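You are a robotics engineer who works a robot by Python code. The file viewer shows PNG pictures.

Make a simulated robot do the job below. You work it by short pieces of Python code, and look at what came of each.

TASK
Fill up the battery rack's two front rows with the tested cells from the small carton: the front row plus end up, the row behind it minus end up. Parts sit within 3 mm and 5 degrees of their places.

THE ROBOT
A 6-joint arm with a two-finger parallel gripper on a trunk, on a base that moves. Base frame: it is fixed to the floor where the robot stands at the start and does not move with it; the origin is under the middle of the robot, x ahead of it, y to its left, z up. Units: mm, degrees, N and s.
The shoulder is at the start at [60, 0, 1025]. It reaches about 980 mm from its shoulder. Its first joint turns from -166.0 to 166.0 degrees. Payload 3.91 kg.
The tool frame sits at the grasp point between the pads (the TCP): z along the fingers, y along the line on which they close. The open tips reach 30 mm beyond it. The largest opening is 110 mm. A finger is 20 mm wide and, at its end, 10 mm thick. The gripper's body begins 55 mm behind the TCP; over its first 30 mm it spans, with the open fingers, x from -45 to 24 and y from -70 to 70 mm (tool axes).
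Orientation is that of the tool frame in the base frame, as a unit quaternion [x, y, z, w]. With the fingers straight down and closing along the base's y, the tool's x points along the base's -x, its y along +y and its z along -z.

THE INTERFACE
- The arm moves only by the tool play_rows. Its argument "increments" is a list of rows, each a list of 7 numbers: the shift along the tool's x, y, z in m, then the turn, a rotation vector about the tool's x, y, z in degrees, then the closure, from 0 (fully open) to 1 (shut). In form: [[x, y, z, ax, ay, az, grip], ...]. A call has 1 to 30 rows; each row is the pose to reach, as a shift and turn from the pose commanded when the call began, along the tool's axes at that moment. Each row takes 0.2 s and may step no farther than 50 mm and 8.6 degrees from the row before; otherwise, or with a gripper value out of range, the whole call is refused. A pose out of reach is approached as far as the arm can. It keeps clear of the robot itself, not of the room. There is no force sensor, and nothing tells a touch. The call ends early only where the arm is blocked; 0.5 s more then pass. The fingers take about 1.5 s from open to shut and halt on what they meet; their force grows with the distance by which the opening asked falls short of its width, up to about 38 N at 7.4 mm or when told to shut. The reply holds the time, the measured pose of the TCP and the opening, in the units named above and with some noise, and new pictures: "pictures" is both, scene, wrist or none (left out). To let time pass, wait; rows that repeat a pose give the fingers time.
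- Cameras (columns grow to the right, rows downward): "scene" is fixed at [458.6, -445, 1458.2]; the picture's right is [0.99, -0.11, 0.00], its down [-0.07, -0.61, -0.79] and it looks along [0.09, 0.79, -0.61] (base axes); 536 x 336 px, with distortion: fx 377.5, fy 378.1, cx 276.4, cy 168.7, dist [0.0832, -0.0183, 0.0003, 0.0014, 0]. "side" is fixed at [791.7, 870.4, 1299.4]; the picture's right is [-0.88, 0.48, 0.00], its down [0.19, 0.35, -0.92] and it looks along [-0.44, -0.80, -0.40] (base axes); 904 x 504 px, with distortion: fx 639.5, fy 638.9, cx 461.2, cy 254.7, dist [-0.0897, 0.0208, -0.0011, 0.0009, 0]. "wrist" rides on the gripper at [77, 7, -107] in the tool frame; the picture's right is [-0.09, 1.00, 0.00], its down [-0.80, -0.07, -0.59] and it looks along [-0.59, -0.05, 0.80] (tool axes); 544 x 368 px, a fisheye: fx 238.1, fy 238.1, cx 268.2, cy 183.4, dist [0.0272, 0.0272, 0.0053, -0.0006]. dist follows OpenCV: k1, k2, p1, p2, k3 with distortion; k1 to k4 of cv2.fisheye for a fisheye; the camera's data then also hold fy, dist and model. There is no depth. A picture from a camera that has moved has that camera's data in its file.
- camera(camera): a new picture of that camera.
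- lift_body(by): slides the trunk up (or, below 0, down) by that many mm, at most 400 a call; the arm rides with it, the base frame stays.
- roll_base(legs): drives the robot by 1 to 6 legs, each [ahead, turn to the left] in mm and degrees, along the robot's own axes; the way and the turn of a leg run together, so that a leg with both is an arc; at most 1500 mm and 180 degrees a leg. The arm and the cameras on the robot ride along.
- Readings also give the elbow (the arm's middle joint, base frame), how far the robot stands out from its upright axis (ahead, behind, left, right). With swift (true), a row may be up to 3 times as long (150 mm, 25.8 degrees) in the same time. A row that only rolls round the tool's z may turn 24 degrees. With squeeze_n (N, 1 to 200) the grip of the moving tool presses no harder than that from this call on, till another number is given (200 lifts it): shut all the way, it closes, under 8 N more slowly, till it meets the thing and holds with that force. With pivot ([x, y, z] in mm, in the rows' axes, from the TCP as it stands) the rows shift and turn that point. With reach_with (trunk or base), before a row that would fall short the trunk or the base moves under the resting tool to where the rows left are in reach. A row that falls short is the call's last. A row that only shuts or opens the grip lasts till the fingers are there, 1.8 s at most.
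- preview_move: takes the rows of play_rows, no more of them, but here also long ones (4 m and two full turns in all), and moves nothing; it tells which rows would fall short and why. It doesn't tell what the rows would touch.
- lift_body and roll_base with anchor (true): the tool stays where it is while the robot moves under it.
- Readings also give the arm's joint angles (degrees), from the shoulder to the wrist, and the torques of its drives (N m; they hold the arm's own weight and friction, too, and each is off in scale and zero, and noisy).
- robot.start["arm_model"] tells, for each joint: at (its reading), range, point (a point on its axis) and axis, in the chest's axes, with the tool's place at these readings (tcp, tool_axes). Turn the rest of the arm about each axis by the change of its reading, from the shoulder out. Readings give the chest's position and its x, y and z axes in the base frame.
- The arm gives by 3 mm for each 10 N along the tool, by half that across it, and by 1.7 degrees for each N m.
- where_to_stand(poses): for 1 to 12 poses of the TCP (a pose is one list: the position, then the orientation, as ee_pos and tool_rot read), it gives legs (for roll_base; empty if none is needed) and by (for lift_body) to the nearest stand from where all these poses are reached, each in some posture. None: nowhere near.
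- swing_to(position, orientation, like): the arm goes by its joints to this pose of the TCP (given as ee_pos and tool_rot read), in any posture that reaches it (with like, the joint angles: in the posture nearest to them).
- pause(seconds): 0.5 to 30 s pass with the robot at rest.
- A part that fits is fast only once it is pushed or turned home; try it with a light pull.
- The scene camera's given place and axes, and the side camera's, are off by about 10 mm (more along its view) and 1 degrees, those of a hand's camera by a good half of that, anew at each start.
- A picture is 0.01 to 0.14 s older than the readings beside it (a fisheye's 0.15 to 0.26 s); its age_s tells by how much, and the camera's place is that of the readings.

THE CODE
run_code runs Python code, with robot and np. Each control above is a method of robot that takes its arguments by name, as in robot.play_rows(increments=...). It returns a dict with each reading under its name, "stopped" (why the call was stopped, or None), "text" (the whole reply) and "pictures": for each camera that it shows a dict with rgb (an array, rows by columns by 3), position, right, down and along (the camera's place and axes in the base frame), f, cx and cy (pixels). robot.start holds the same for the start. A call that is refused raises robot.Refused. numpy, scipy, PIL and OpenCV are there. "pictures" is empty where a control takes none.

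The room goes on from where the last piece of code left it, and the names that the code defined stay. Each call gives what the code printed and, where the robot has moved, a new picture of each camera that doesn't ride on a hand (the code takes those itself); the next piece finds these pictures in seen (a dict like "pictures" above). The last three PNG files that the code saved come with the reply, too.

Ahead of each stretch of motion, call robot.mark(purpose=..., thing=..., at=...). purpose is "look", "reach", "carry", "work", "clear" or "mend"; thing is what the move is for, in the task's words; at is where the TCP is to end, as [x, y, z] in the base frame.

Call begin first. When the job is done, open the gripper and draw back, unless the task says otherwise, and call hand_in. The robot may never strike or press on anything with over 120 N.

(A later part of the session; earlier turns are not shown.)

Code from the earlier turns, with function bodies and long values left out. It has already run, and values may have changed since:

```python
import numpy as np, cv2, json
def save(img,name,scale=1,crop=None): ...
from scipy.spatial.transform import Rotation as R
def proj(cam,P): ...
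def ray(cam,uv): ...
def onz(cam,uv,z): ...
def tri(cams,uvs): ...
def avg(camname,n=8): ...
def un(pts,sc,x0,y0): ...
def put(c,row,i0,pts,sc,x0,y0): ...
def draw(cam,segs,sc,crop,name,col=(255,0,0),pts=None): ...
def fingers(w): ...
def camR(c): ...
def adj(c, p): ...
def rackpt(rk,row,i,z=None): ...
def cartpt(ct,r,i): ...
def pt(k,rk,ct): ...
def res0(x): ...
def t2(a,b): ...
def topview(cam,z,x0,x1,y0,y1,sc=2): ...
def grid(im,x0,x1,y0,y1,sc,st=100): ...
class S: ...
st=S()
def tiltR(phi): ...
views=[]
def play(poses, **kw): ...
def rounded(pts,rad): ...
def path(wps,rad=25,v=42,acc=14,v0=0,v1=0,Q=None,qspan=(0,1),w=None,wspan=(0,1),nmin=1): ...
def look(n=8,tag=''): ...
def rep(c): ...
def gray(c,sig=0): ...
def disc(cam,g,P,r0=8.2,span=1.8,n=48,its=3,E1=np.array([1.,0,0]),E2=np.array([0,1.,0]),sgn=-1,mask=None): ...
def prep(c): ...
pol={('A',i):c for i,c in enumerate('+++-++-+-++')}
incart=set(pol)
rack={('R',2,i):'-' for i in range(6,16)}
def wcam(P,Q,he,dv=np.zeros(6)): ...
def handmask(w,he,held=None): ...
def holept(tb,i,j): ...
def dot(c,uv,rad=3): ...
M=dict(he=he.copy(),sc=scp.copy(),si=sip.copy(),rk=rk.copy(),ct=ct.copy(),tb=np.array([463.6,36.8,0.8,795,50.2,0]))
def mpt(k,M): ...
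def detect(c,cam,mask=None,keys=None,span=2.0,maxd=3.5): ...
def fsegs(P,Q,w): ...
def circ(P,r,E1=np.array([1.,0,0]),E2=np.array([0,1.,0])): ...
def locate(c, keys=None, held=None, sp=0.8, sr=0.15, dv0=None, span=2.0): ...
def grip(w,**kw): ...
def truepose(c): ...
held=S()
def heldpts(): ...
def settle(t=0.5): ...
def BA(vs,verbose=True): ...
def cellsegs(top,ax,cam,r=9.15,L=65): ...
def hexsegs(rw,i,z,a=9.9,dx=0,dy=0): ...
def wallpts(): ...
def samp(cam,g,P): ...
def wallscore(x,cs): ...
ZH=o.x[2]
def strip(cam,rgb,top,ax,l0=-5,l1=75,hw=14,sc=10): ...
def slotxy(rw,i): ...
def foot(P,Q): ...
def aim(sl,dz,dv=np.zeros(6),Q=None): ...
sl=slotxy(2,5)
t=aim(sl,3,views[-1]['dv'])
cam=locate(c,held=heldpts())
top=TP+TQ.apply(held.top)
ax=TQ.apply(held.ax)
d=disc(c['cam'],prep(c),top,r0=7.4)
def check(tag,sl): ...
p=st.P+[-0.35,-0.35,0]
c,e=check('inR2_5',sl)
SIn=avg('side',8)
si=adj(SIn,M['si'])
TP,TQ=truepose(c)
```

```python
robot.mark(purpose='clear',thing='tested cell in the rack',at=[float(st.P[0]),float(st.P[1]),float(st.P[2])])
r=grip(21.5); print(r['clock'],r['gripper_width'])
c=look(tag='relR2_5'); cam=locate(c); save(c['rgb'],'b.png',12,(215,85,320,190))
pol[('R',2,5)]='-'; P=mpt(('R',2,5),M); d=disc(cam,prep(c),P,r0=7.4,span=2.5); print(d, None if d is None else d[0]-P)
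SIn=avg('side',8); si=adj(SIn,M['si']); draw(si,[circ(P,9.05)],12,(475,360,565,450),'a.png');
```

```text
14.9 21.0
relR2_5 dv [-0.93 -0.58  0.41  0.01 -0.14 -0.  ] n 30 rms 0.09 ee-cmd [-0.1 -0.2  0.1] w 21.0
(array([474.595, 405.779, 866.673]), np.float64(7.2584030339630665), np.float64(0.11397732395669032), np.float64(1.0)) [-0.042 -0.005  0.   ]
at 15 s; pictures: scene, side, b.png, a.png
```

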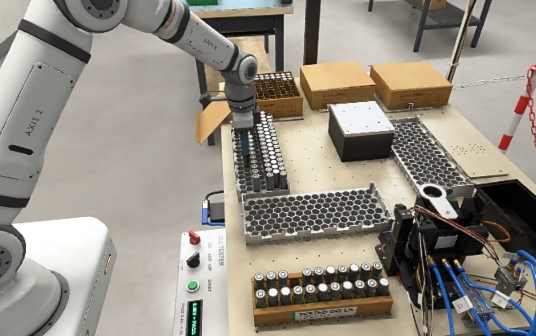

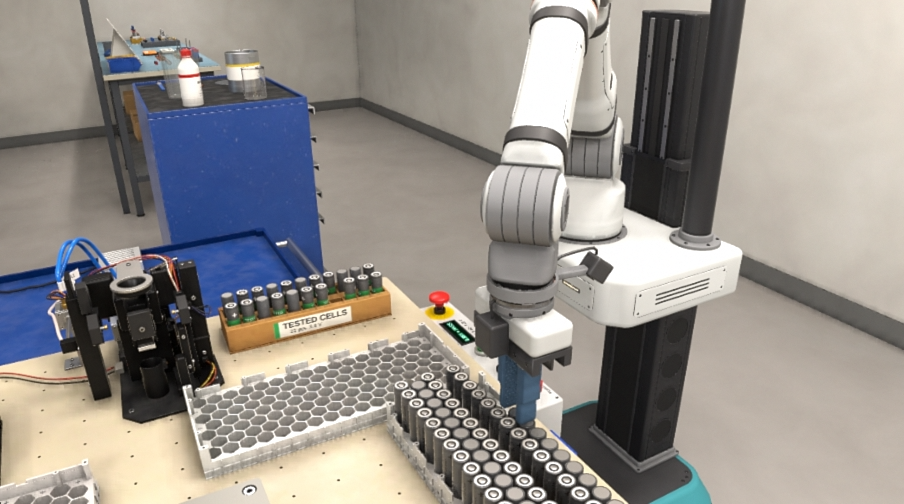

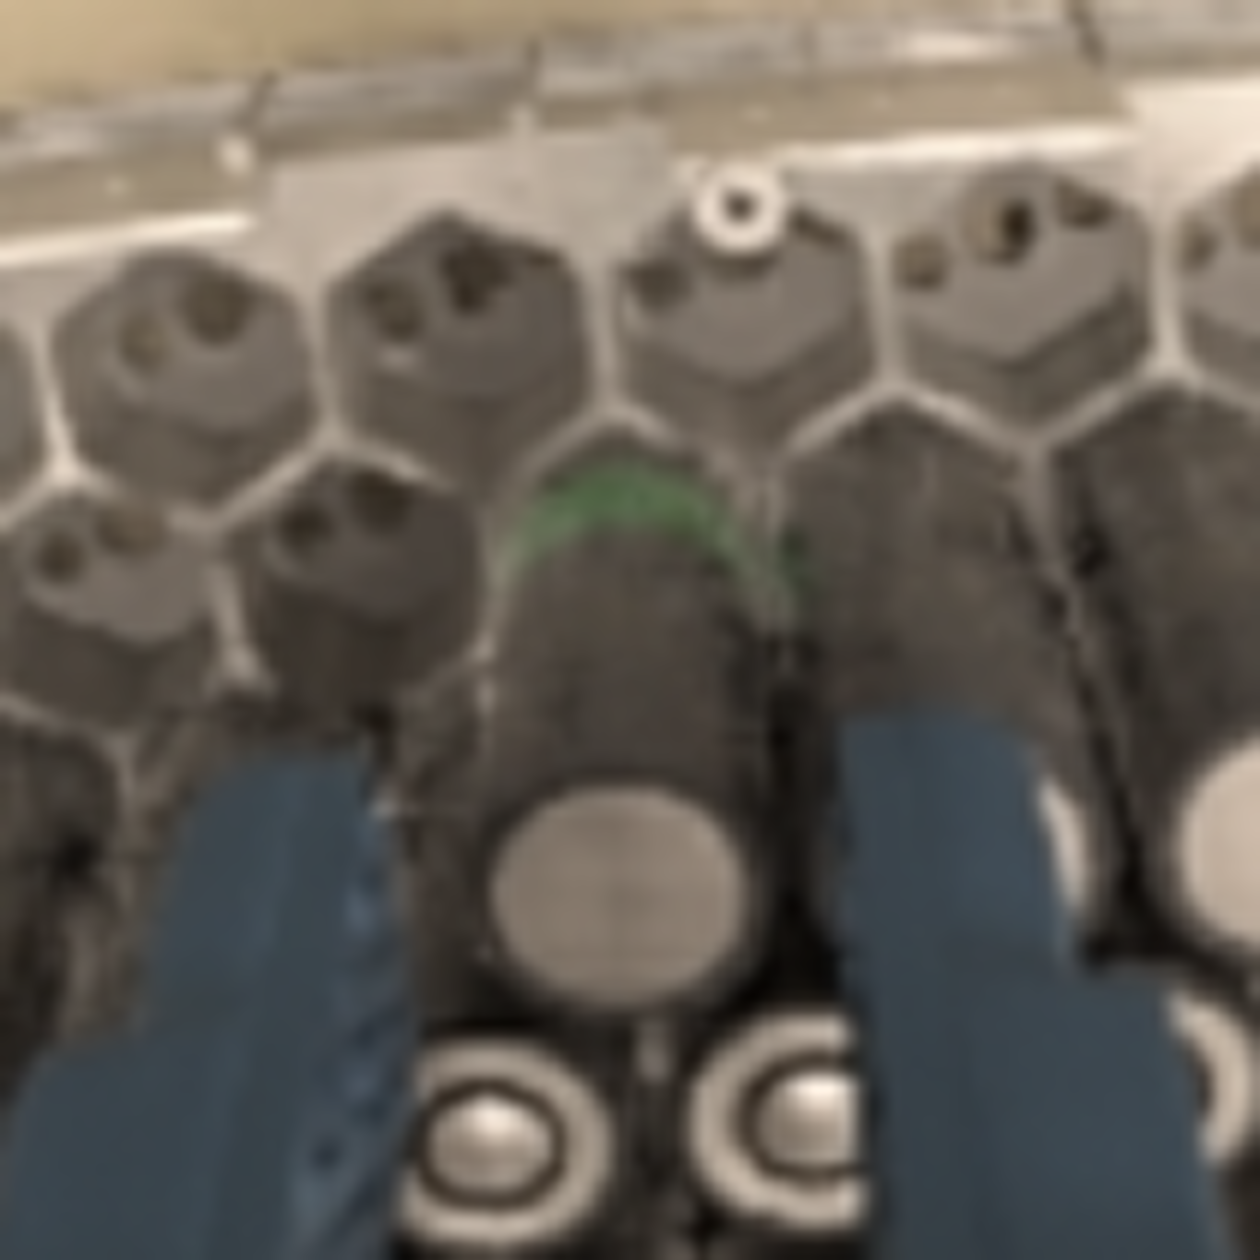

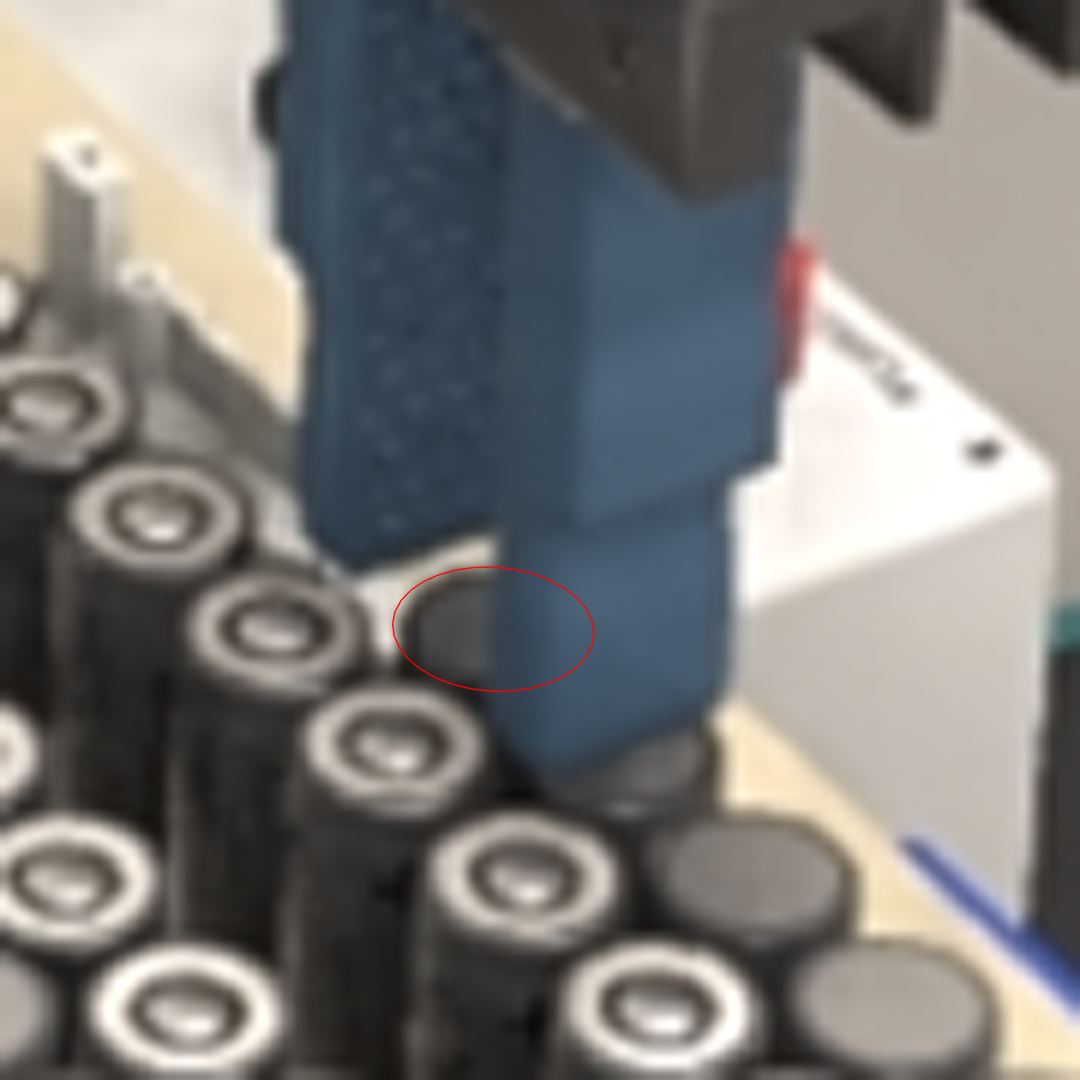

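```python
rack[('R',2,5)]='-'
HOLES=[('H',i,j) for i in range(6) for j in (-2,0,1)]+[('H',i,j) for i in range(3,6) for j in range(6,12)]
def nm(k): return 'tested cell (%s end up)'%('plus' if pol[k]=='+' else 'minus')
dvC=np.array([-0.3,0.03,0.]); dvR=np.array([-0.9,-0.5,0.]); WOPEN=26
def fl(p): return [round(float(v),1) for v in p]
def pick(k,depth=9.2):
    Pc=mpt(k,M); t=Pc+[-1.0,0,30-depth]-dvC
    robot.mark(purpose='reach',thing=nm(k)+' in the small carton',at=fl(t))
    p0=st.P.copy()
    ps=path([[p0[0],p0[1],930],[t[0],t[1],935],t],rad=[28,30],w=WOPEN,wspan=(0,0.3),acc=12)
    play(ps+[(t,st.R,11)])
    incart.discard(k); c=look(tag='grip%s%d'%k); cam=locate(c); d=disc(cam,prep(c),Pc,r0=7.3 if pol[k]=='-' else 7.8)
    TP,TQ=truepose(c); sh=d[0]-Pc
    held.top=TQ.inv().apply(d[0]-TP); ax=np.array([0,-0.8*sh[1]/65,-1.]); held.ax=TQ.inv().apply(ax/np.linalg.norm(ax)); held.pol=pol[k]
    print('  top moved',sh[:2].round(2),'r',round(d[1],2),'held',held.top.round(2),held.ax.round(4))
    assert 15.5<c['w']<18.5
    return c
c=pick(('B',5)); save(c['rgb'],'a.png',5,(130,20,420,240))
```

```text
gripB5 dv [-0.36 -0.31 -0.33  0.01  0.04  0.03] n 13 rms 0.11 ee-cmd [0.8 1.  0.5] w 16.6
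  top moved [ 0.09 -0.53] r 7.27 held [-1.16 -0.19 20.47] [-0.001  0.006  1.   ]
at 19 s; pictures: scene, side, a.png
```

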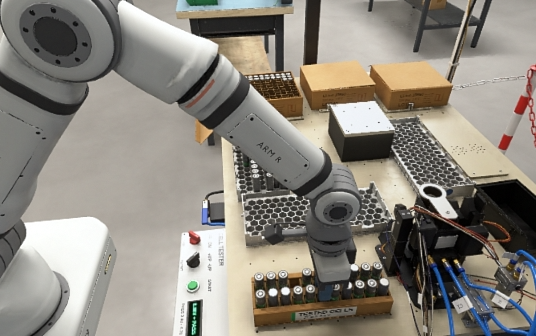

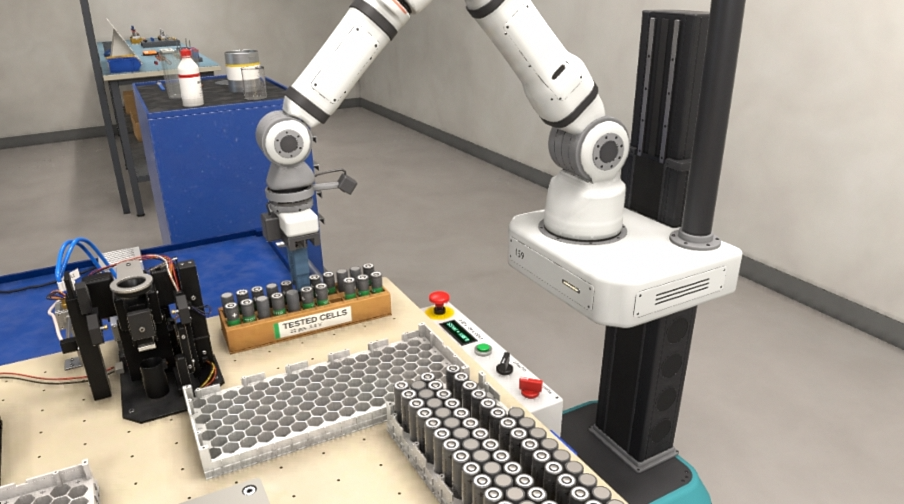

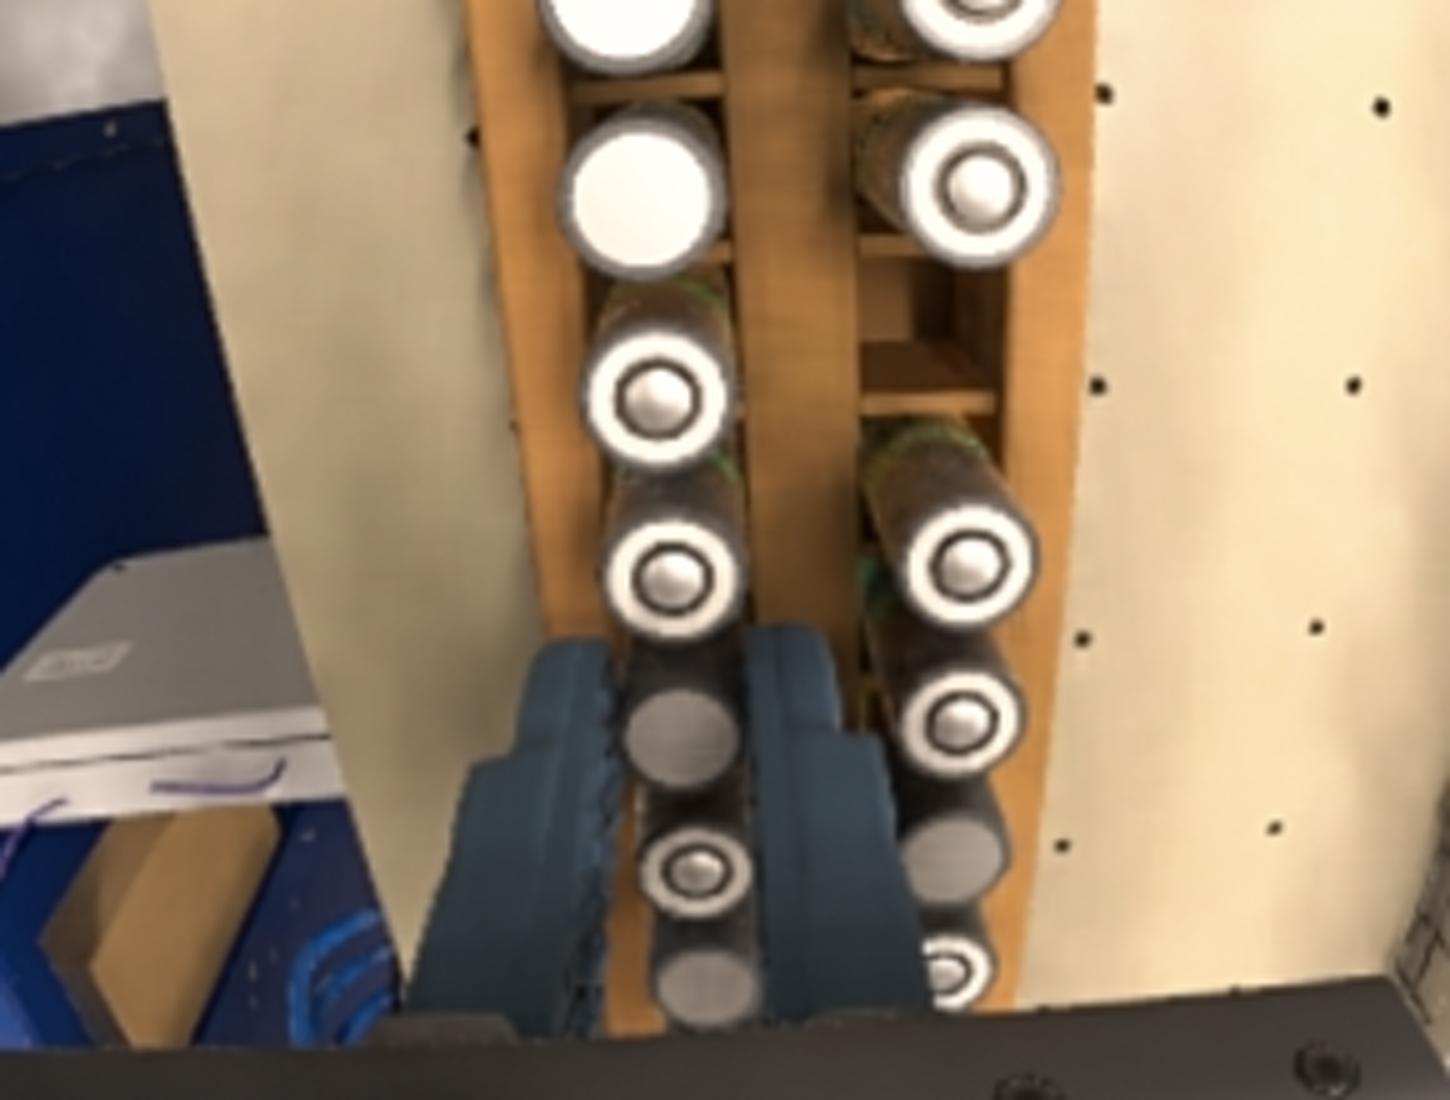

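```python
dvC=np.array([-0.3,-0.45,-0.2])
def carry(rw,i,off=(-1.2,-0.9),ztop=975):
    sl=slotxy(rw,i); t=aim(sl,2.2,np.r_[dvR,0,0,0]); held.sl=sl; held.k=('R',rw,i)
    robot.mark(purpose='carry',thing='tested cell, %s end up, to the rack\'s %s'%(('plus','front row') if rw==1 else ('minus','second row')),at=fl([t[0],t[1],898.5]))
    p0=st.P.copy(); o=np.array([off[0],off[1],0])
    play(path([[p0[0],p0[1],ztop],[t[0]+o[0],t[1]+o[1],ztop+8],[t[0]+o[0],t[1]+o[1],945],t],rad=[26,24,6],acc=12)); settle()
    return check('hover%d_%d'%(rw,i),sl)
def band(c):
    TP,TQ=truepose(c); top=TP+TQ.apply(held.top); ax=TQ.apply(held.ax)
    im,n=strip(c['cam'],c['rgb'],top,ax,l1=100)
    for t in (-9,0,9): cv2.line(im,(140+t*10,0),(140+t*10,1100),(255,0,0),1)
    return im
c,e=carry(2,4); TP,TQ=truepose(c)
draw(c['cam'],cellsegs(TP+TQ.apply(held.top),TQ.apply(held.ax),c['cam'],9.05)[1:]+[hexsegs(2,4,ZH,9.3)],12,(215,85,320,190),'a.png'); save(band(c),'b.png')
```

```text
hover2_4 dv [ 0.42 -1.39 -0.8  -0.01  0.13  0.07] n 37 rms 0.11 ee-cmd [ 1.7 -1.  -0. ] w 16.6
  top shift [-0.02  0.02] foot-slot [ 1.13 -0.9   1.4 ] torq [1.35, -22.9, 0.27, -6.63, 0.04, 0.04, -0.08]
at 24 s; pictures: scene, side, a.png, b.png
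```

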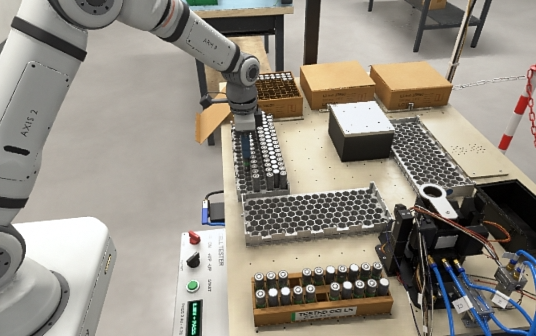

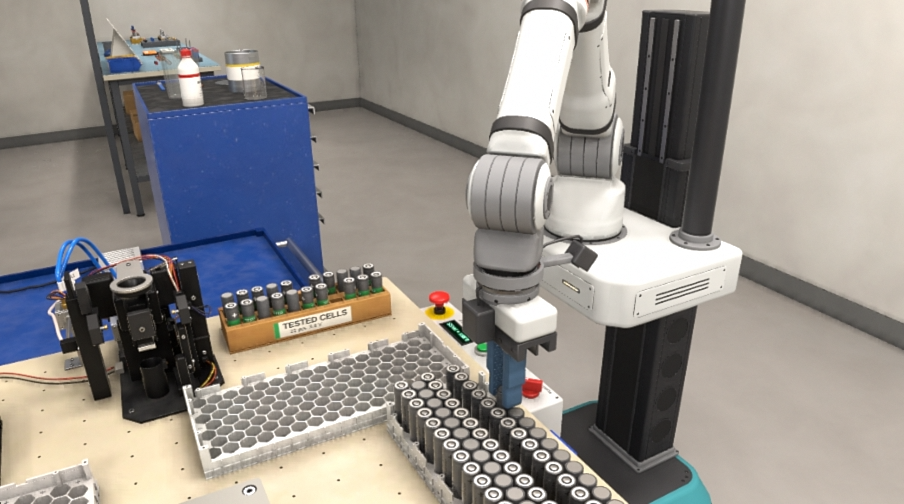

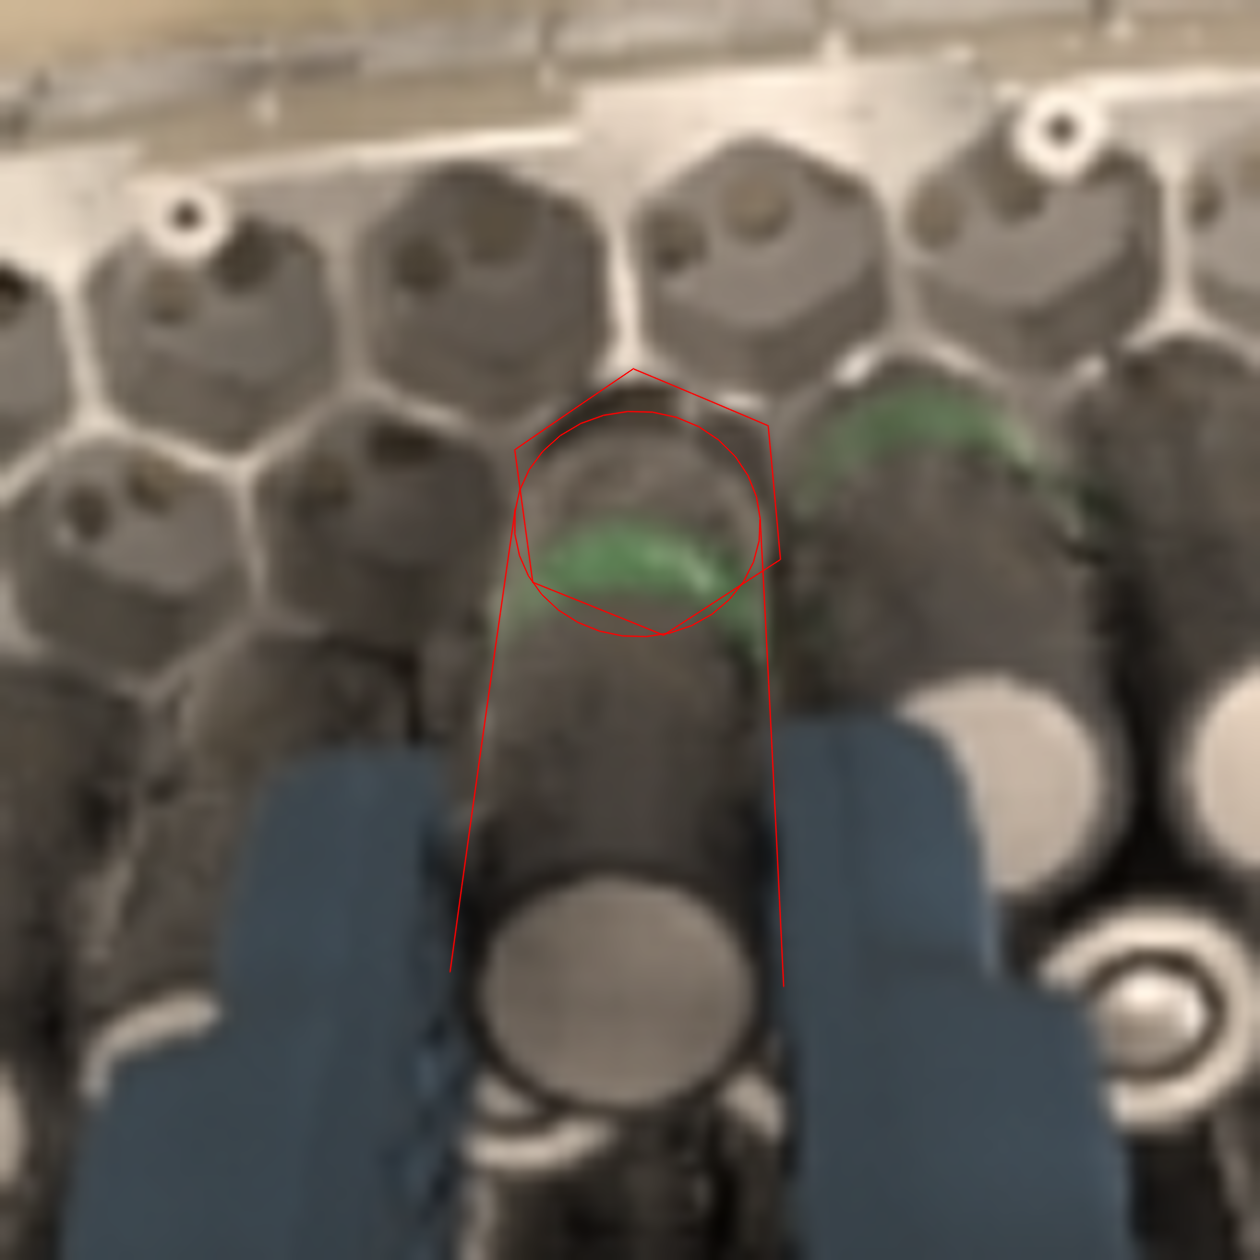

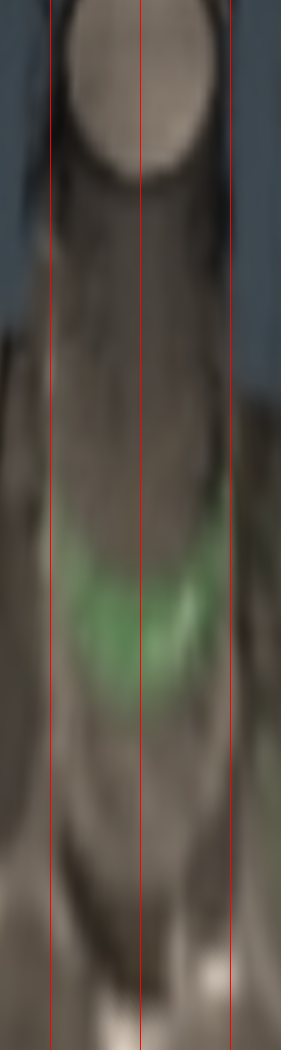

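```python
print(st.r['joint angles'],st.r['chest position'],st.r['chest axes'])
r=play([(st.P+[-e[0],-e[1],-0.3],st.R,st.w)]); print(r['clock'],r['ee_pos'],r['joint angles']); settle(); print(st.r['clock'],st.r['ee_pos'],st.r['joint angles'],st.r['chest position'],st.r['chest axes'])
c,e=check('rim2_4',held.sl); save(c['rgb'],'b.png',12,(215,85,320,190))
```

```text
[-42.8, 36.0, 0.0, 95.5, 0.1, 48.7, 42.6] [-0.3, 0.7, 1024.8] [[1.0, 0.0, -0.0002], [0.0, 1.0, -0.0001], [0.0002, 0.0001, 1.0]]
24.6 [474.3, 386.8, 903.8] [-43.0, 36.0, 0.0, 95.6, 0.1, 48.6, 42.8]
25.1 [474.4, 386.9, 903.5] [-43.0, 36.0, 0.0, 95.6, 0.1, 48.6, 42.8] [-0.3, 0.7, 1024.8] [[1.0, 0.0, -0.0002], [0.0, 1.0, -0.0001], [0.0002, 0.0001, 1.0]]
rim2_4 dv [-0.2  -0.85 -1.22 -0.02  0.06  0.06] n 37 rms 0.11 ee-cmd [ 0.9 -0.2 -1.6] w 16.6
  top shift [-0.03  0.01] foot-slot [-0.53  0.53  0.67] torq [1.33, -22.5, 0.34, -6.58, 0.02, 0.02, -0.09]
at 25 s; pictures: scene, side, b.png
```

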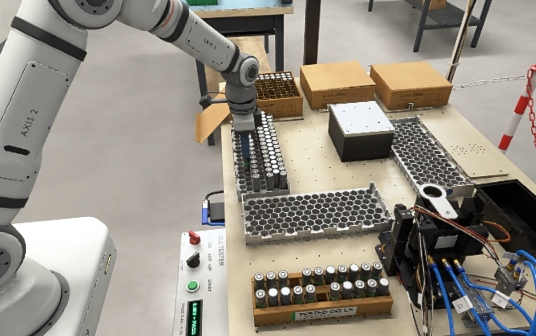

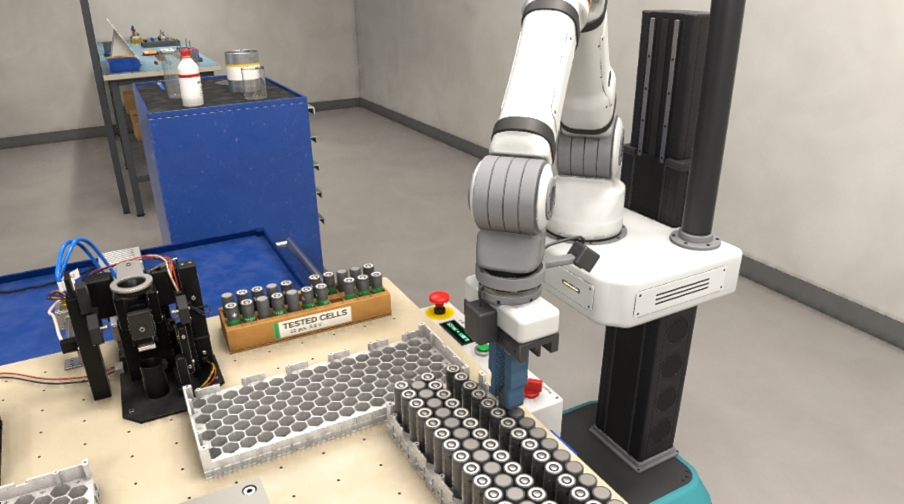

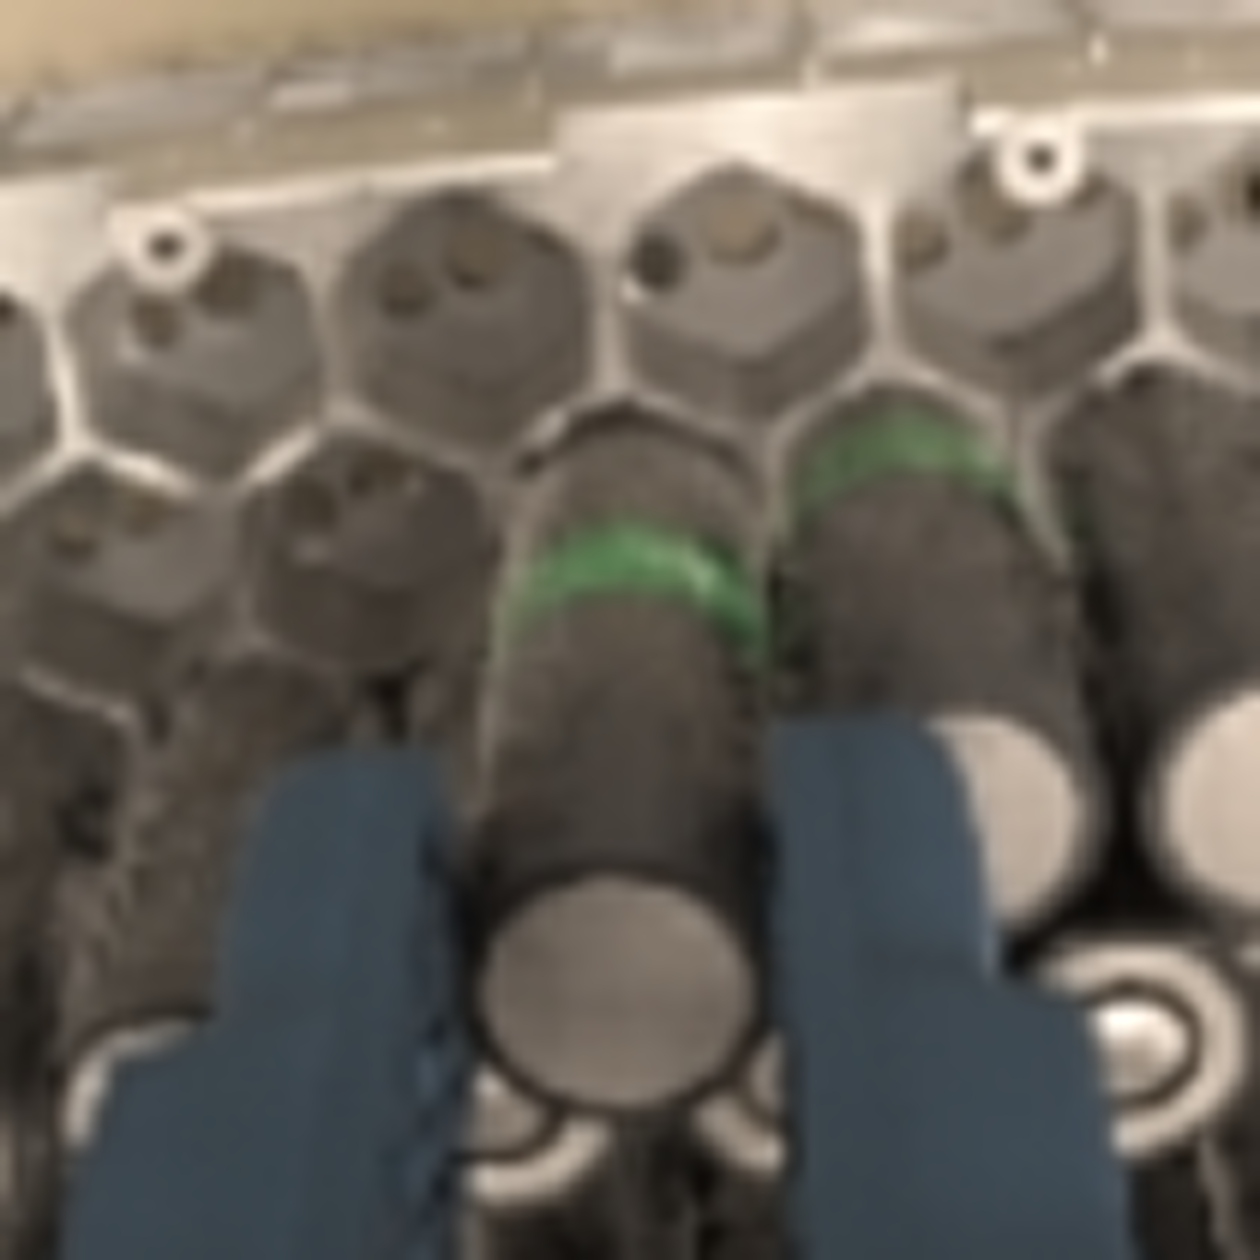

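```python
def insert(e,gain=0.6,zend=898.4):
    p=st.P+[-gain*e[0],-gain*e[1],0]; z0=st.P[2]
    zs=[z0-0.3]+list(np.linspace(z0-0.3,zend,4)[1:])
    play([([p[0],p[1],z],st.R,st.w) for z in zs]); settle()
    return check('in%d_%d'%held.k[1:],held.sl)
def release(w=WOPEN):
    robot.mark(purpose='clear',thing='tested cell in the rack',at=fl(st.P))
    grip(w); k=held.k; pol[k]=held.pol
    c=look(tag='rel%d_%d'%k[1:]); cam=locate(c); P=mpt(k,M); d=disc(cam,prep(c),P,r0=7.3 if held.pol=='-' else 7.8,span=2.0)
    ok=d is not None and np.linalg.norm(d[0]-P)<0.9
    print('  seated' if ok else '  NOT SEATED?',k,None if d is None else ((d[0]-P)[:2].round(2),round(d[1],2),round(d[2],2)))
    if ok: rack[k]=held.pol
    return c,ok
c,e=insert(e); save(c['rgb'],'a.png',8,(215,85,320,190))
if e[2]<-3: c,ok=release(); save(c['rgb'],'b.png',8,(215,85,320,190))
```

```text
in2_4 dv [-0.85 -0.72  0.57 -0.04 -0.11  0.06] n 36 rms 0.1 ee-cmd [-0.1  1.4 -0.2] w 16.6
  top shift [-0.03 -0.02] foot-slot [-0.59  0.3  -4.23] torq [0.48, -21.74, 0.33, -5.64, 0.32, 0.27, -0.1]
rel2_4 dv [-1.1  -0.33  0.47  0.05 -0.12  0.08] n 33 rms 0.12 ee-cmd [-0.4  1.7 -0.2] w 25.7
  seated ('R', 2, 4) (array([ 0.03, -0.04]), np.float64(7.27), np.float64(0.09))
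at 27 s; pictures: scene, side, a.png, b.png
```

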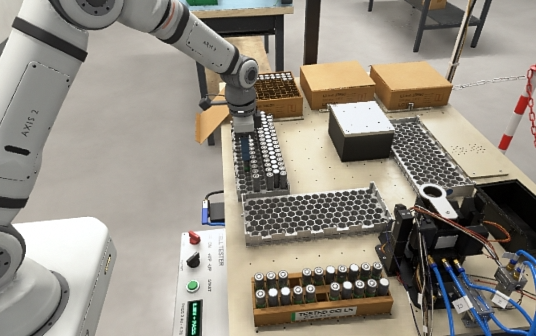

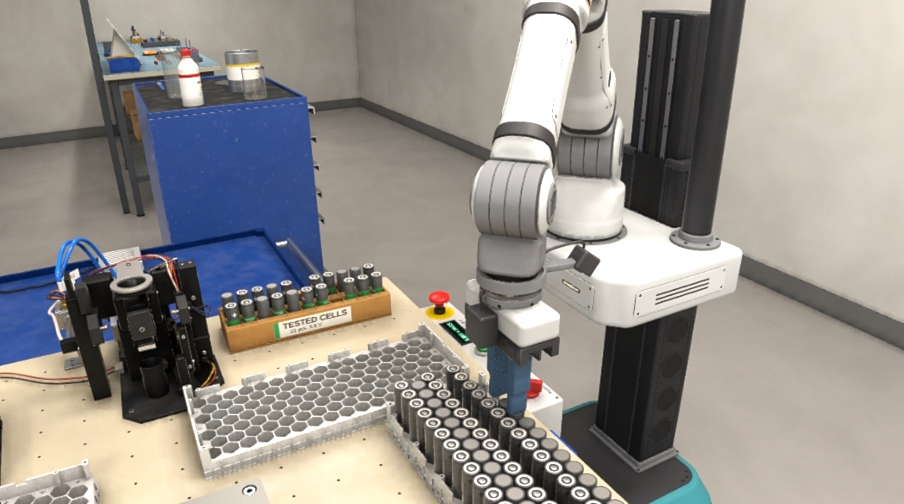

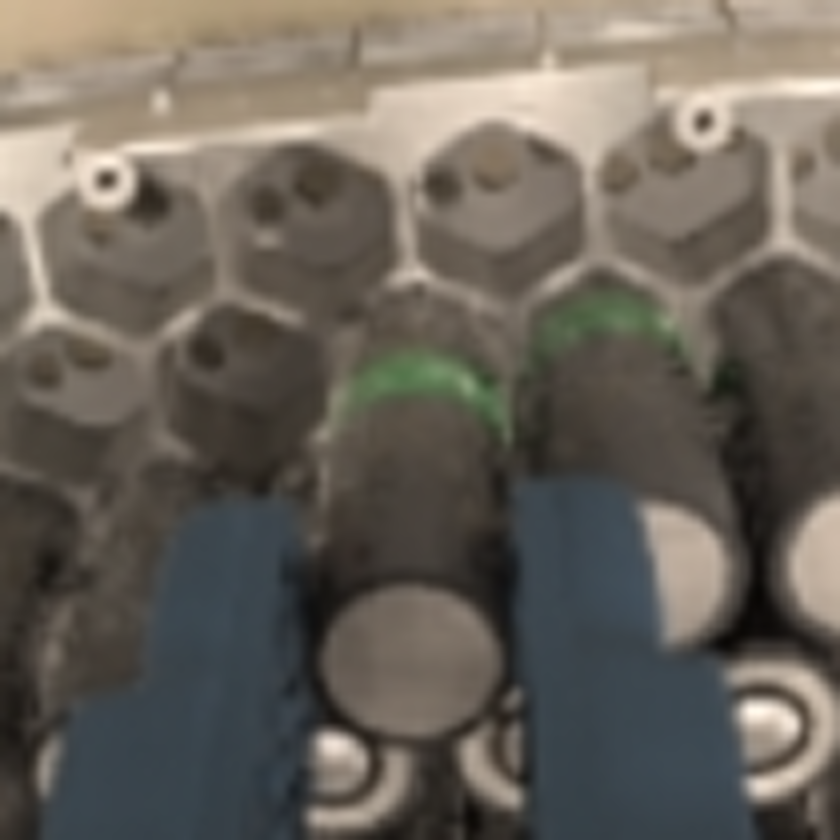

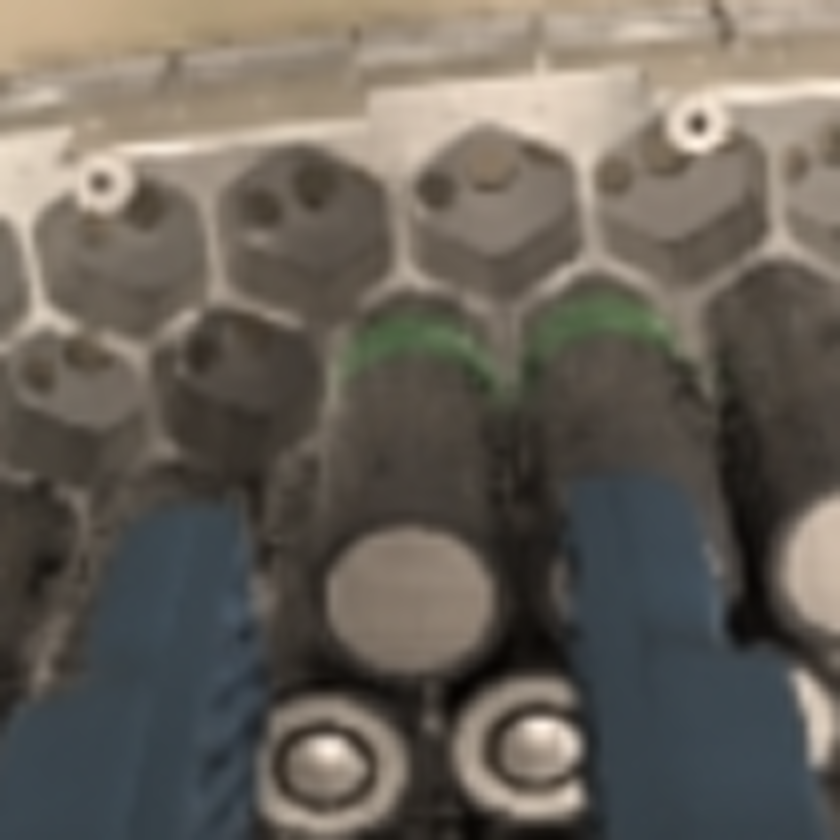

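```python
dvR=np.array([-0.35,-0.8,-0.6])
def carry(rw,i,off=(-1.2,-0.6),ztop=975):
    sl=slotxy(rw,i); t=aim(sl,2.3,np.r_[dvR,0,0,0]); held.sl=sl; held.k=('R',rw,i)
    robot.mark(purpose='carry',thing='tested cell, %s end up, to the rack\'s %s'%(('plus','front row') if rw==1 else ('minus','second row')),at=fl([t[0],t[1],899.5]))
    p0=st.P.copy(); o=np.array([off[0],off[1],0])
    play(path([[p0[0],p0[1],ztop],[t[0]+o[0],t[1]+o[1],ztop+8],[t[0]+o[0],t[1]+o[1],945],t],rad=[26,24,6],acc=12)); settle()
    return check('hover%d_%d'%(rw,i),sl)
def insert(e,gain=0.65,zend=899.6):
    p=st.P+[-gain*e[0],-gain*e[1],0]; z0=st.P[2]; dz=z0-zend
    zs=[z0-0.4,z0-0.35*dz,z0-0.8*dz,zend]
    play([([p[0],p[1],z],st.R,st.w) for z in zs])
    return check('in%d_%d'%held.k[1:],held.sl)
def cycle(k,rw,i,**kw):
    pick(k,depth=8.2); c,e=carry(rw,i,**kw); ims=[c['rgb'][85:190,215:320]]
    ok=False
    if np.hypot(e[0],e[1])<2.2 and e[2]>0.3:
        c,e=insert(e); ims.append(c['rgb'][85:190,215:320])
        if e[2]<-2.5:
            c,ok=release(); ims.append(c['rgb'][85:190,215:320])
    save(np.hstack(ims),'c_%d_%d.png'%(rw,i),4)
    return ok
print(cycle(('A',6),2,3))
```

```text
gripA6 dv [ 0.2  -0.83 -0.26 -0.06 -0.12  0.05] n 17 rms 0.11 ee-cmd [ 0.5 -1.2 -1.4] w 17.3
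  top moved [ 0.13 -0.71] r 7.24 held [-0.59 -0.3  21.74] [0.002 0.01  1.   ]
hover2_3 dv [-0.58 -1.51  0.74 -0.08  0.01  0.06] n 42 rms 0.11 ee-cmd [ 0.  -0.4  1.8] w 17.0
  top shift [0.   0.04] foot-slot [-0.25 -0.83  3.64] torq [1.38, -22.05, 0.23, -6.73, 0.05, 0.06, -0.1]
Traceback (most recent call last):
  File "code21", line 3, in check
    c=look(tag=tag); cam=locate(c,held=heldpts()); TP,TQ=truepose(c); top=TP+TQ.apply(held.top)
                         ~~~~~~^^^^^^^^^^^^^^^^^^
  File "code14", line 12, in locate
    r=least_squares(f,dv); dv=r.x
  File "code14", line 10, in f
    e=((proj(wcam(c['cmdP'],c['cmdR'],M['he'],d),PP)-uv)/sg).ravel(); e=np.sign(e)*np.sqrt(8*(np.sqrt(1+e*e/4)-1))
        ~~~~^^^^^^^^^^^^^^^^^^^^^^^^^^^^^^^^^^^^^^^^
  File "code2", line 4, in proj
    P=np.atleast_2d(np.array(P,float))-cam['position']
      ~~~~~~~~~~~~~~~~~~~~~~~~~~~~~~~~^~~~~~~~~~~~~~~~
ValueError: operands could not be broadcast together with shapes (1,0) (3,)
at 37 s; pictures: scene, side
```

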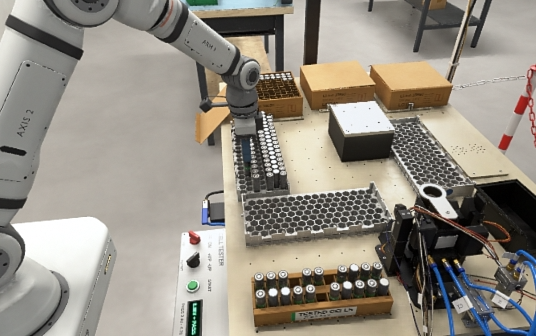

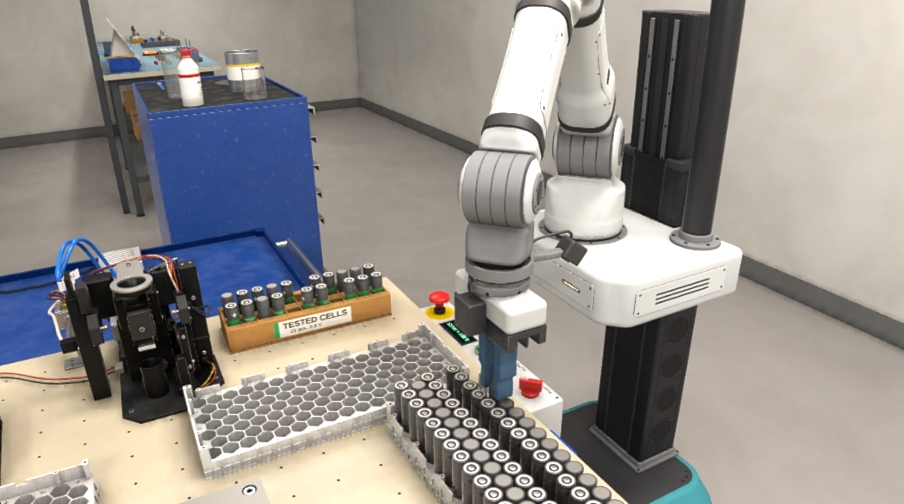

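```python
print(st.P,st.r['text']); c=views[-1]
for z in (2,4,6):
    try:
        cam=locate(c,held=heldpts(),dv0=[0,0,z,0,0,0],sp=3,sr=.5); TP,TQ=truepose(c); print(foot(TP,TQ)-held.sl)
    except Exception as ex: print(z,'fail')
save(np.hstack([views[-2]['rgb'][85:190,215:320],c['rgb'][85:190,215:320]]),'a.png',8)
SIn=avg('side',8); save(SIn['rgb'],'b.png',12,(455,340,545,430))
```

```text
[475.455 367.13  899.6  ] clock: 36.8
ee_pos: [476.2, 367.3, 904.3]
tool_rot: [-0.001, 1.0, 0.001, 0.001]
gripper_width: 17.0
joint angles: [-41.5, 34.7, 0.0, 98.1, 0.0, 47.1, 41.4]
joint torques: [1.02, -16.27, 0.29, -4.82, 0.08, -0.24, -0.07]
elbow: [256.1, 173.2, 1334.7]
joints allow a turn about the tool's z of: [130.0, -210.0]
trunk travel left (down, up): [-450.0, 160.0]
robot x, y, heading: [-2.0, -1.6, 0.0]
stands out: [535.0, 260.0, 426.0, 263.0]
chest position: [-1.5, 0.3, 1023.5]
chest axes: [[1.0, 0.0, 0.0006], [0.0, 1.0, 0.0004], [-0.0006, -0.0004, 1.0]]
in2_3 dv [-0.15  0.29  4.77 -0.08 -0.03  0.07] n 40 rms 0.1 ee-cmd [0.7 0.2 4.7] w 17.0
[ 0.41   1.507 -0.103]
in2_3 dv [-0.15  0.29  4.77 -0.08 -0.03  0.07] n 40 rms 0.1 ee-cmd [0.7 0.2 4.7] w 17.0
[ 0.41   1.508 -0.104]
in2_3 dv [-0.15  0.29  4.77 -0.08 -0.03  0.07] n 40 rms 0.1 ee-cmd [0.7 0.2 4.7] w 17.0
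[ 0.41   1.508 -0.104]
at 37 s; pictures: a.png, b.png
```

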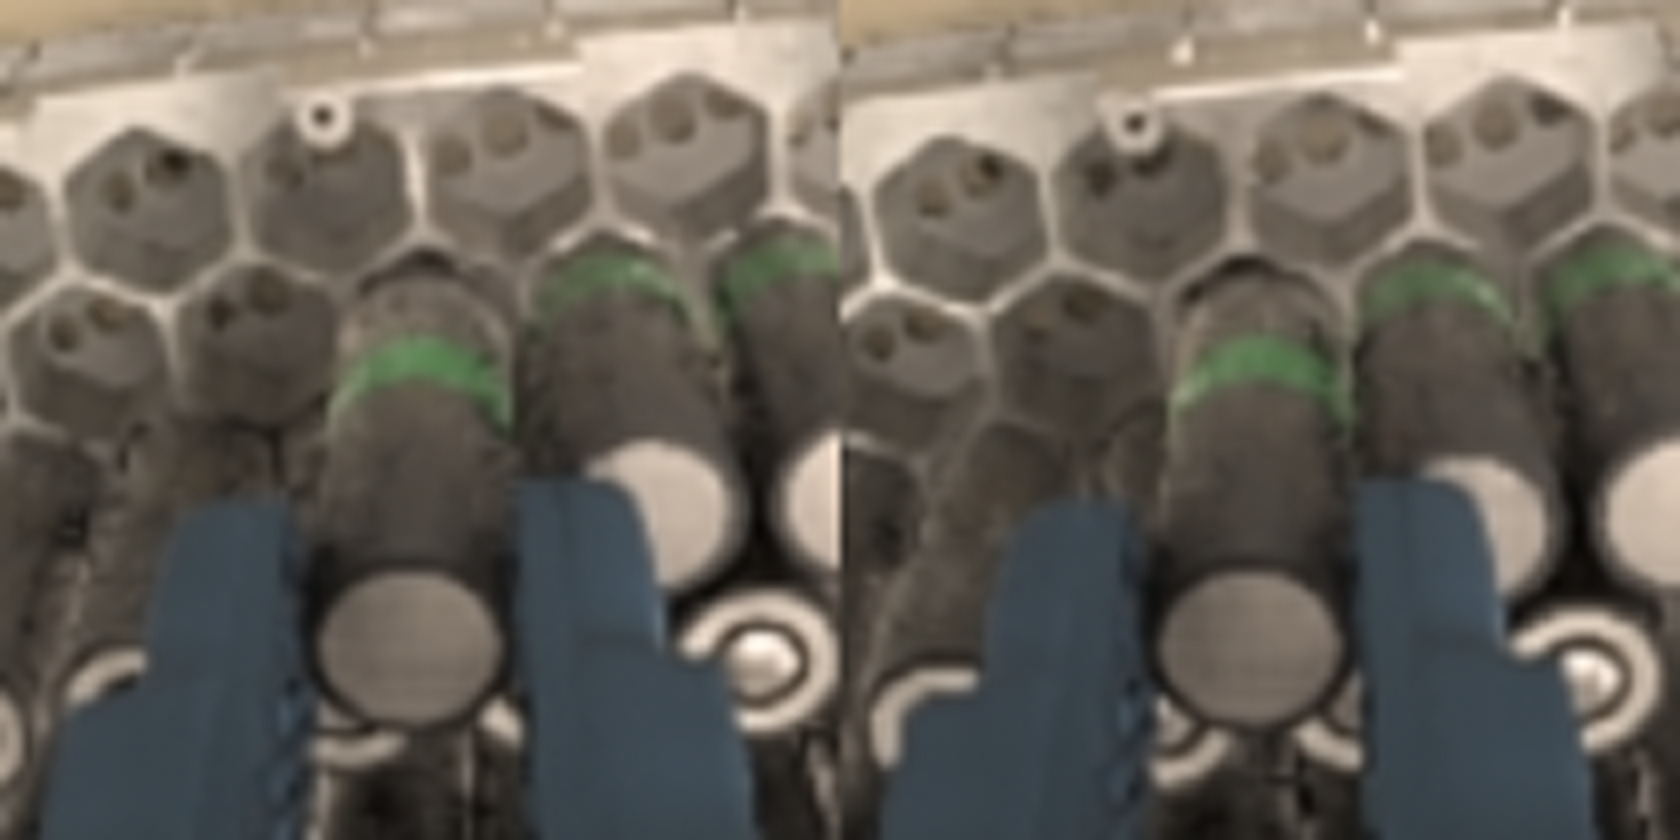

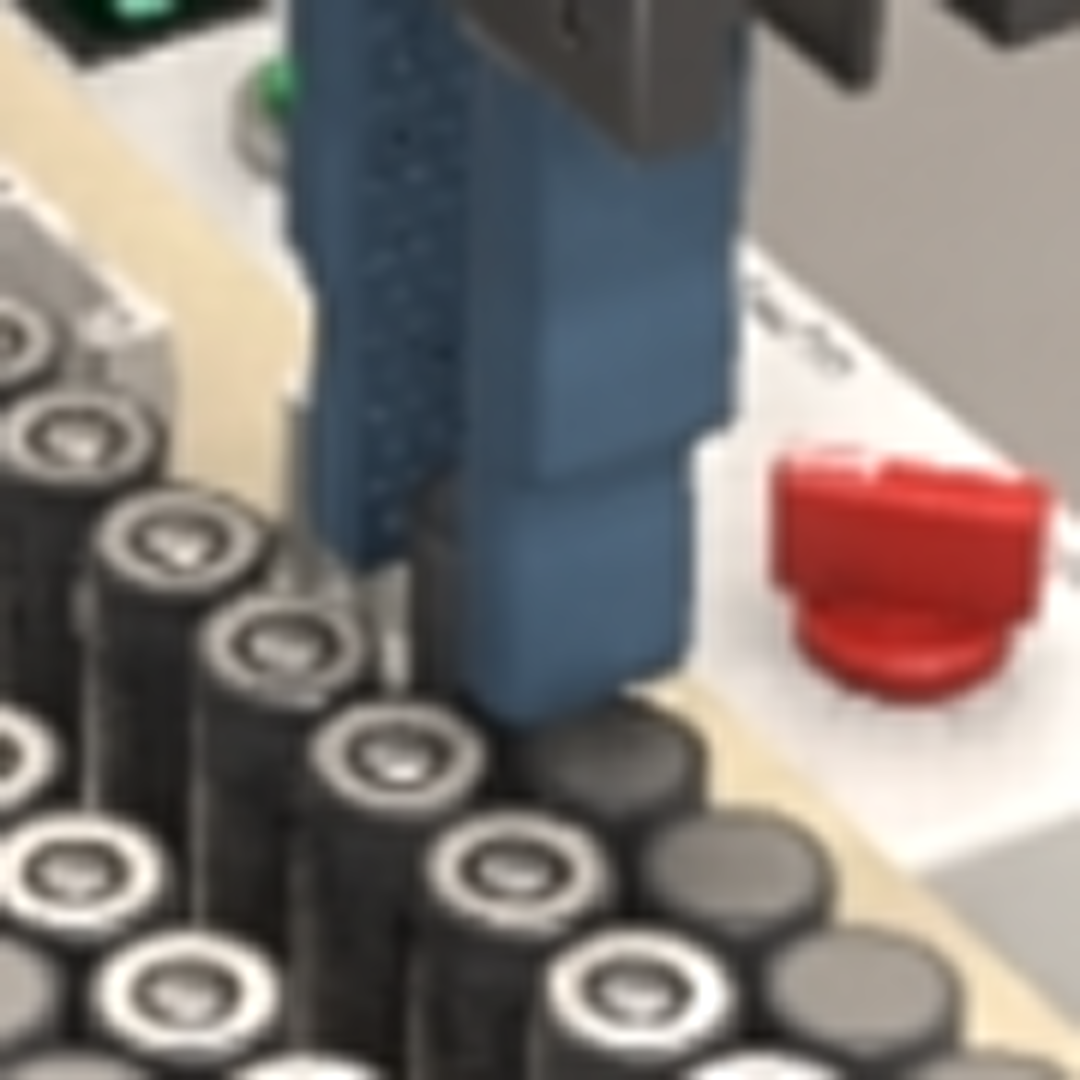

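```python
def check(tag,sl):
    c=look(tag=tag); z0=(c['ee']-c['cmdP'])[2]
    cam=locate(c,held=heldpts(),dv0=[-0.4,-0.5,z0 if abs(z0)>1.5 else 0,0,0,0],sp=2); TP,TQ=truepose(c); top=TP+TQ.apply(held.top)
    d=disc(c['cam'],prep(c),top,r0=7.4 if held.pol=='-' else 7.8); e=foot(TP,TQ)-sl; held.shift=None if d is None else (d[0]-top)[:2]
    print('  top shift',None if d is None else (d[0]-top)[:2].round(2),'foot-slot',e.round(2),'torq',st.r['joint torques']); return c,e
robot.mark(purpose='mend',thing='tested cell resting on the rim of its hole',at=fl(st.P+[-0.3,-1.4,0]))
r=play([(st.P+[-0.3,-1.4,1.8],st.R,st.w)]); settle()
c,e=check('slide2_3',held.sl); save(c['rgb'],'a.png',8,(215,85,320,190))
```

```text
slide2_3 dv [ 0.    0.86  2.89  0.36 -0.15  0.11] n 41 rms 0.12 ee-cmd [0.  1.7 3.6] w 17.0
  top shift [0.02 0.07] foot-slot [ 0.44  1.35 -0.17] torq [2.23, -17.81, 0.26, -4.22, -0.37, 0.24, -0.06]
at 38 s; pictures: scene, side, a.png
```

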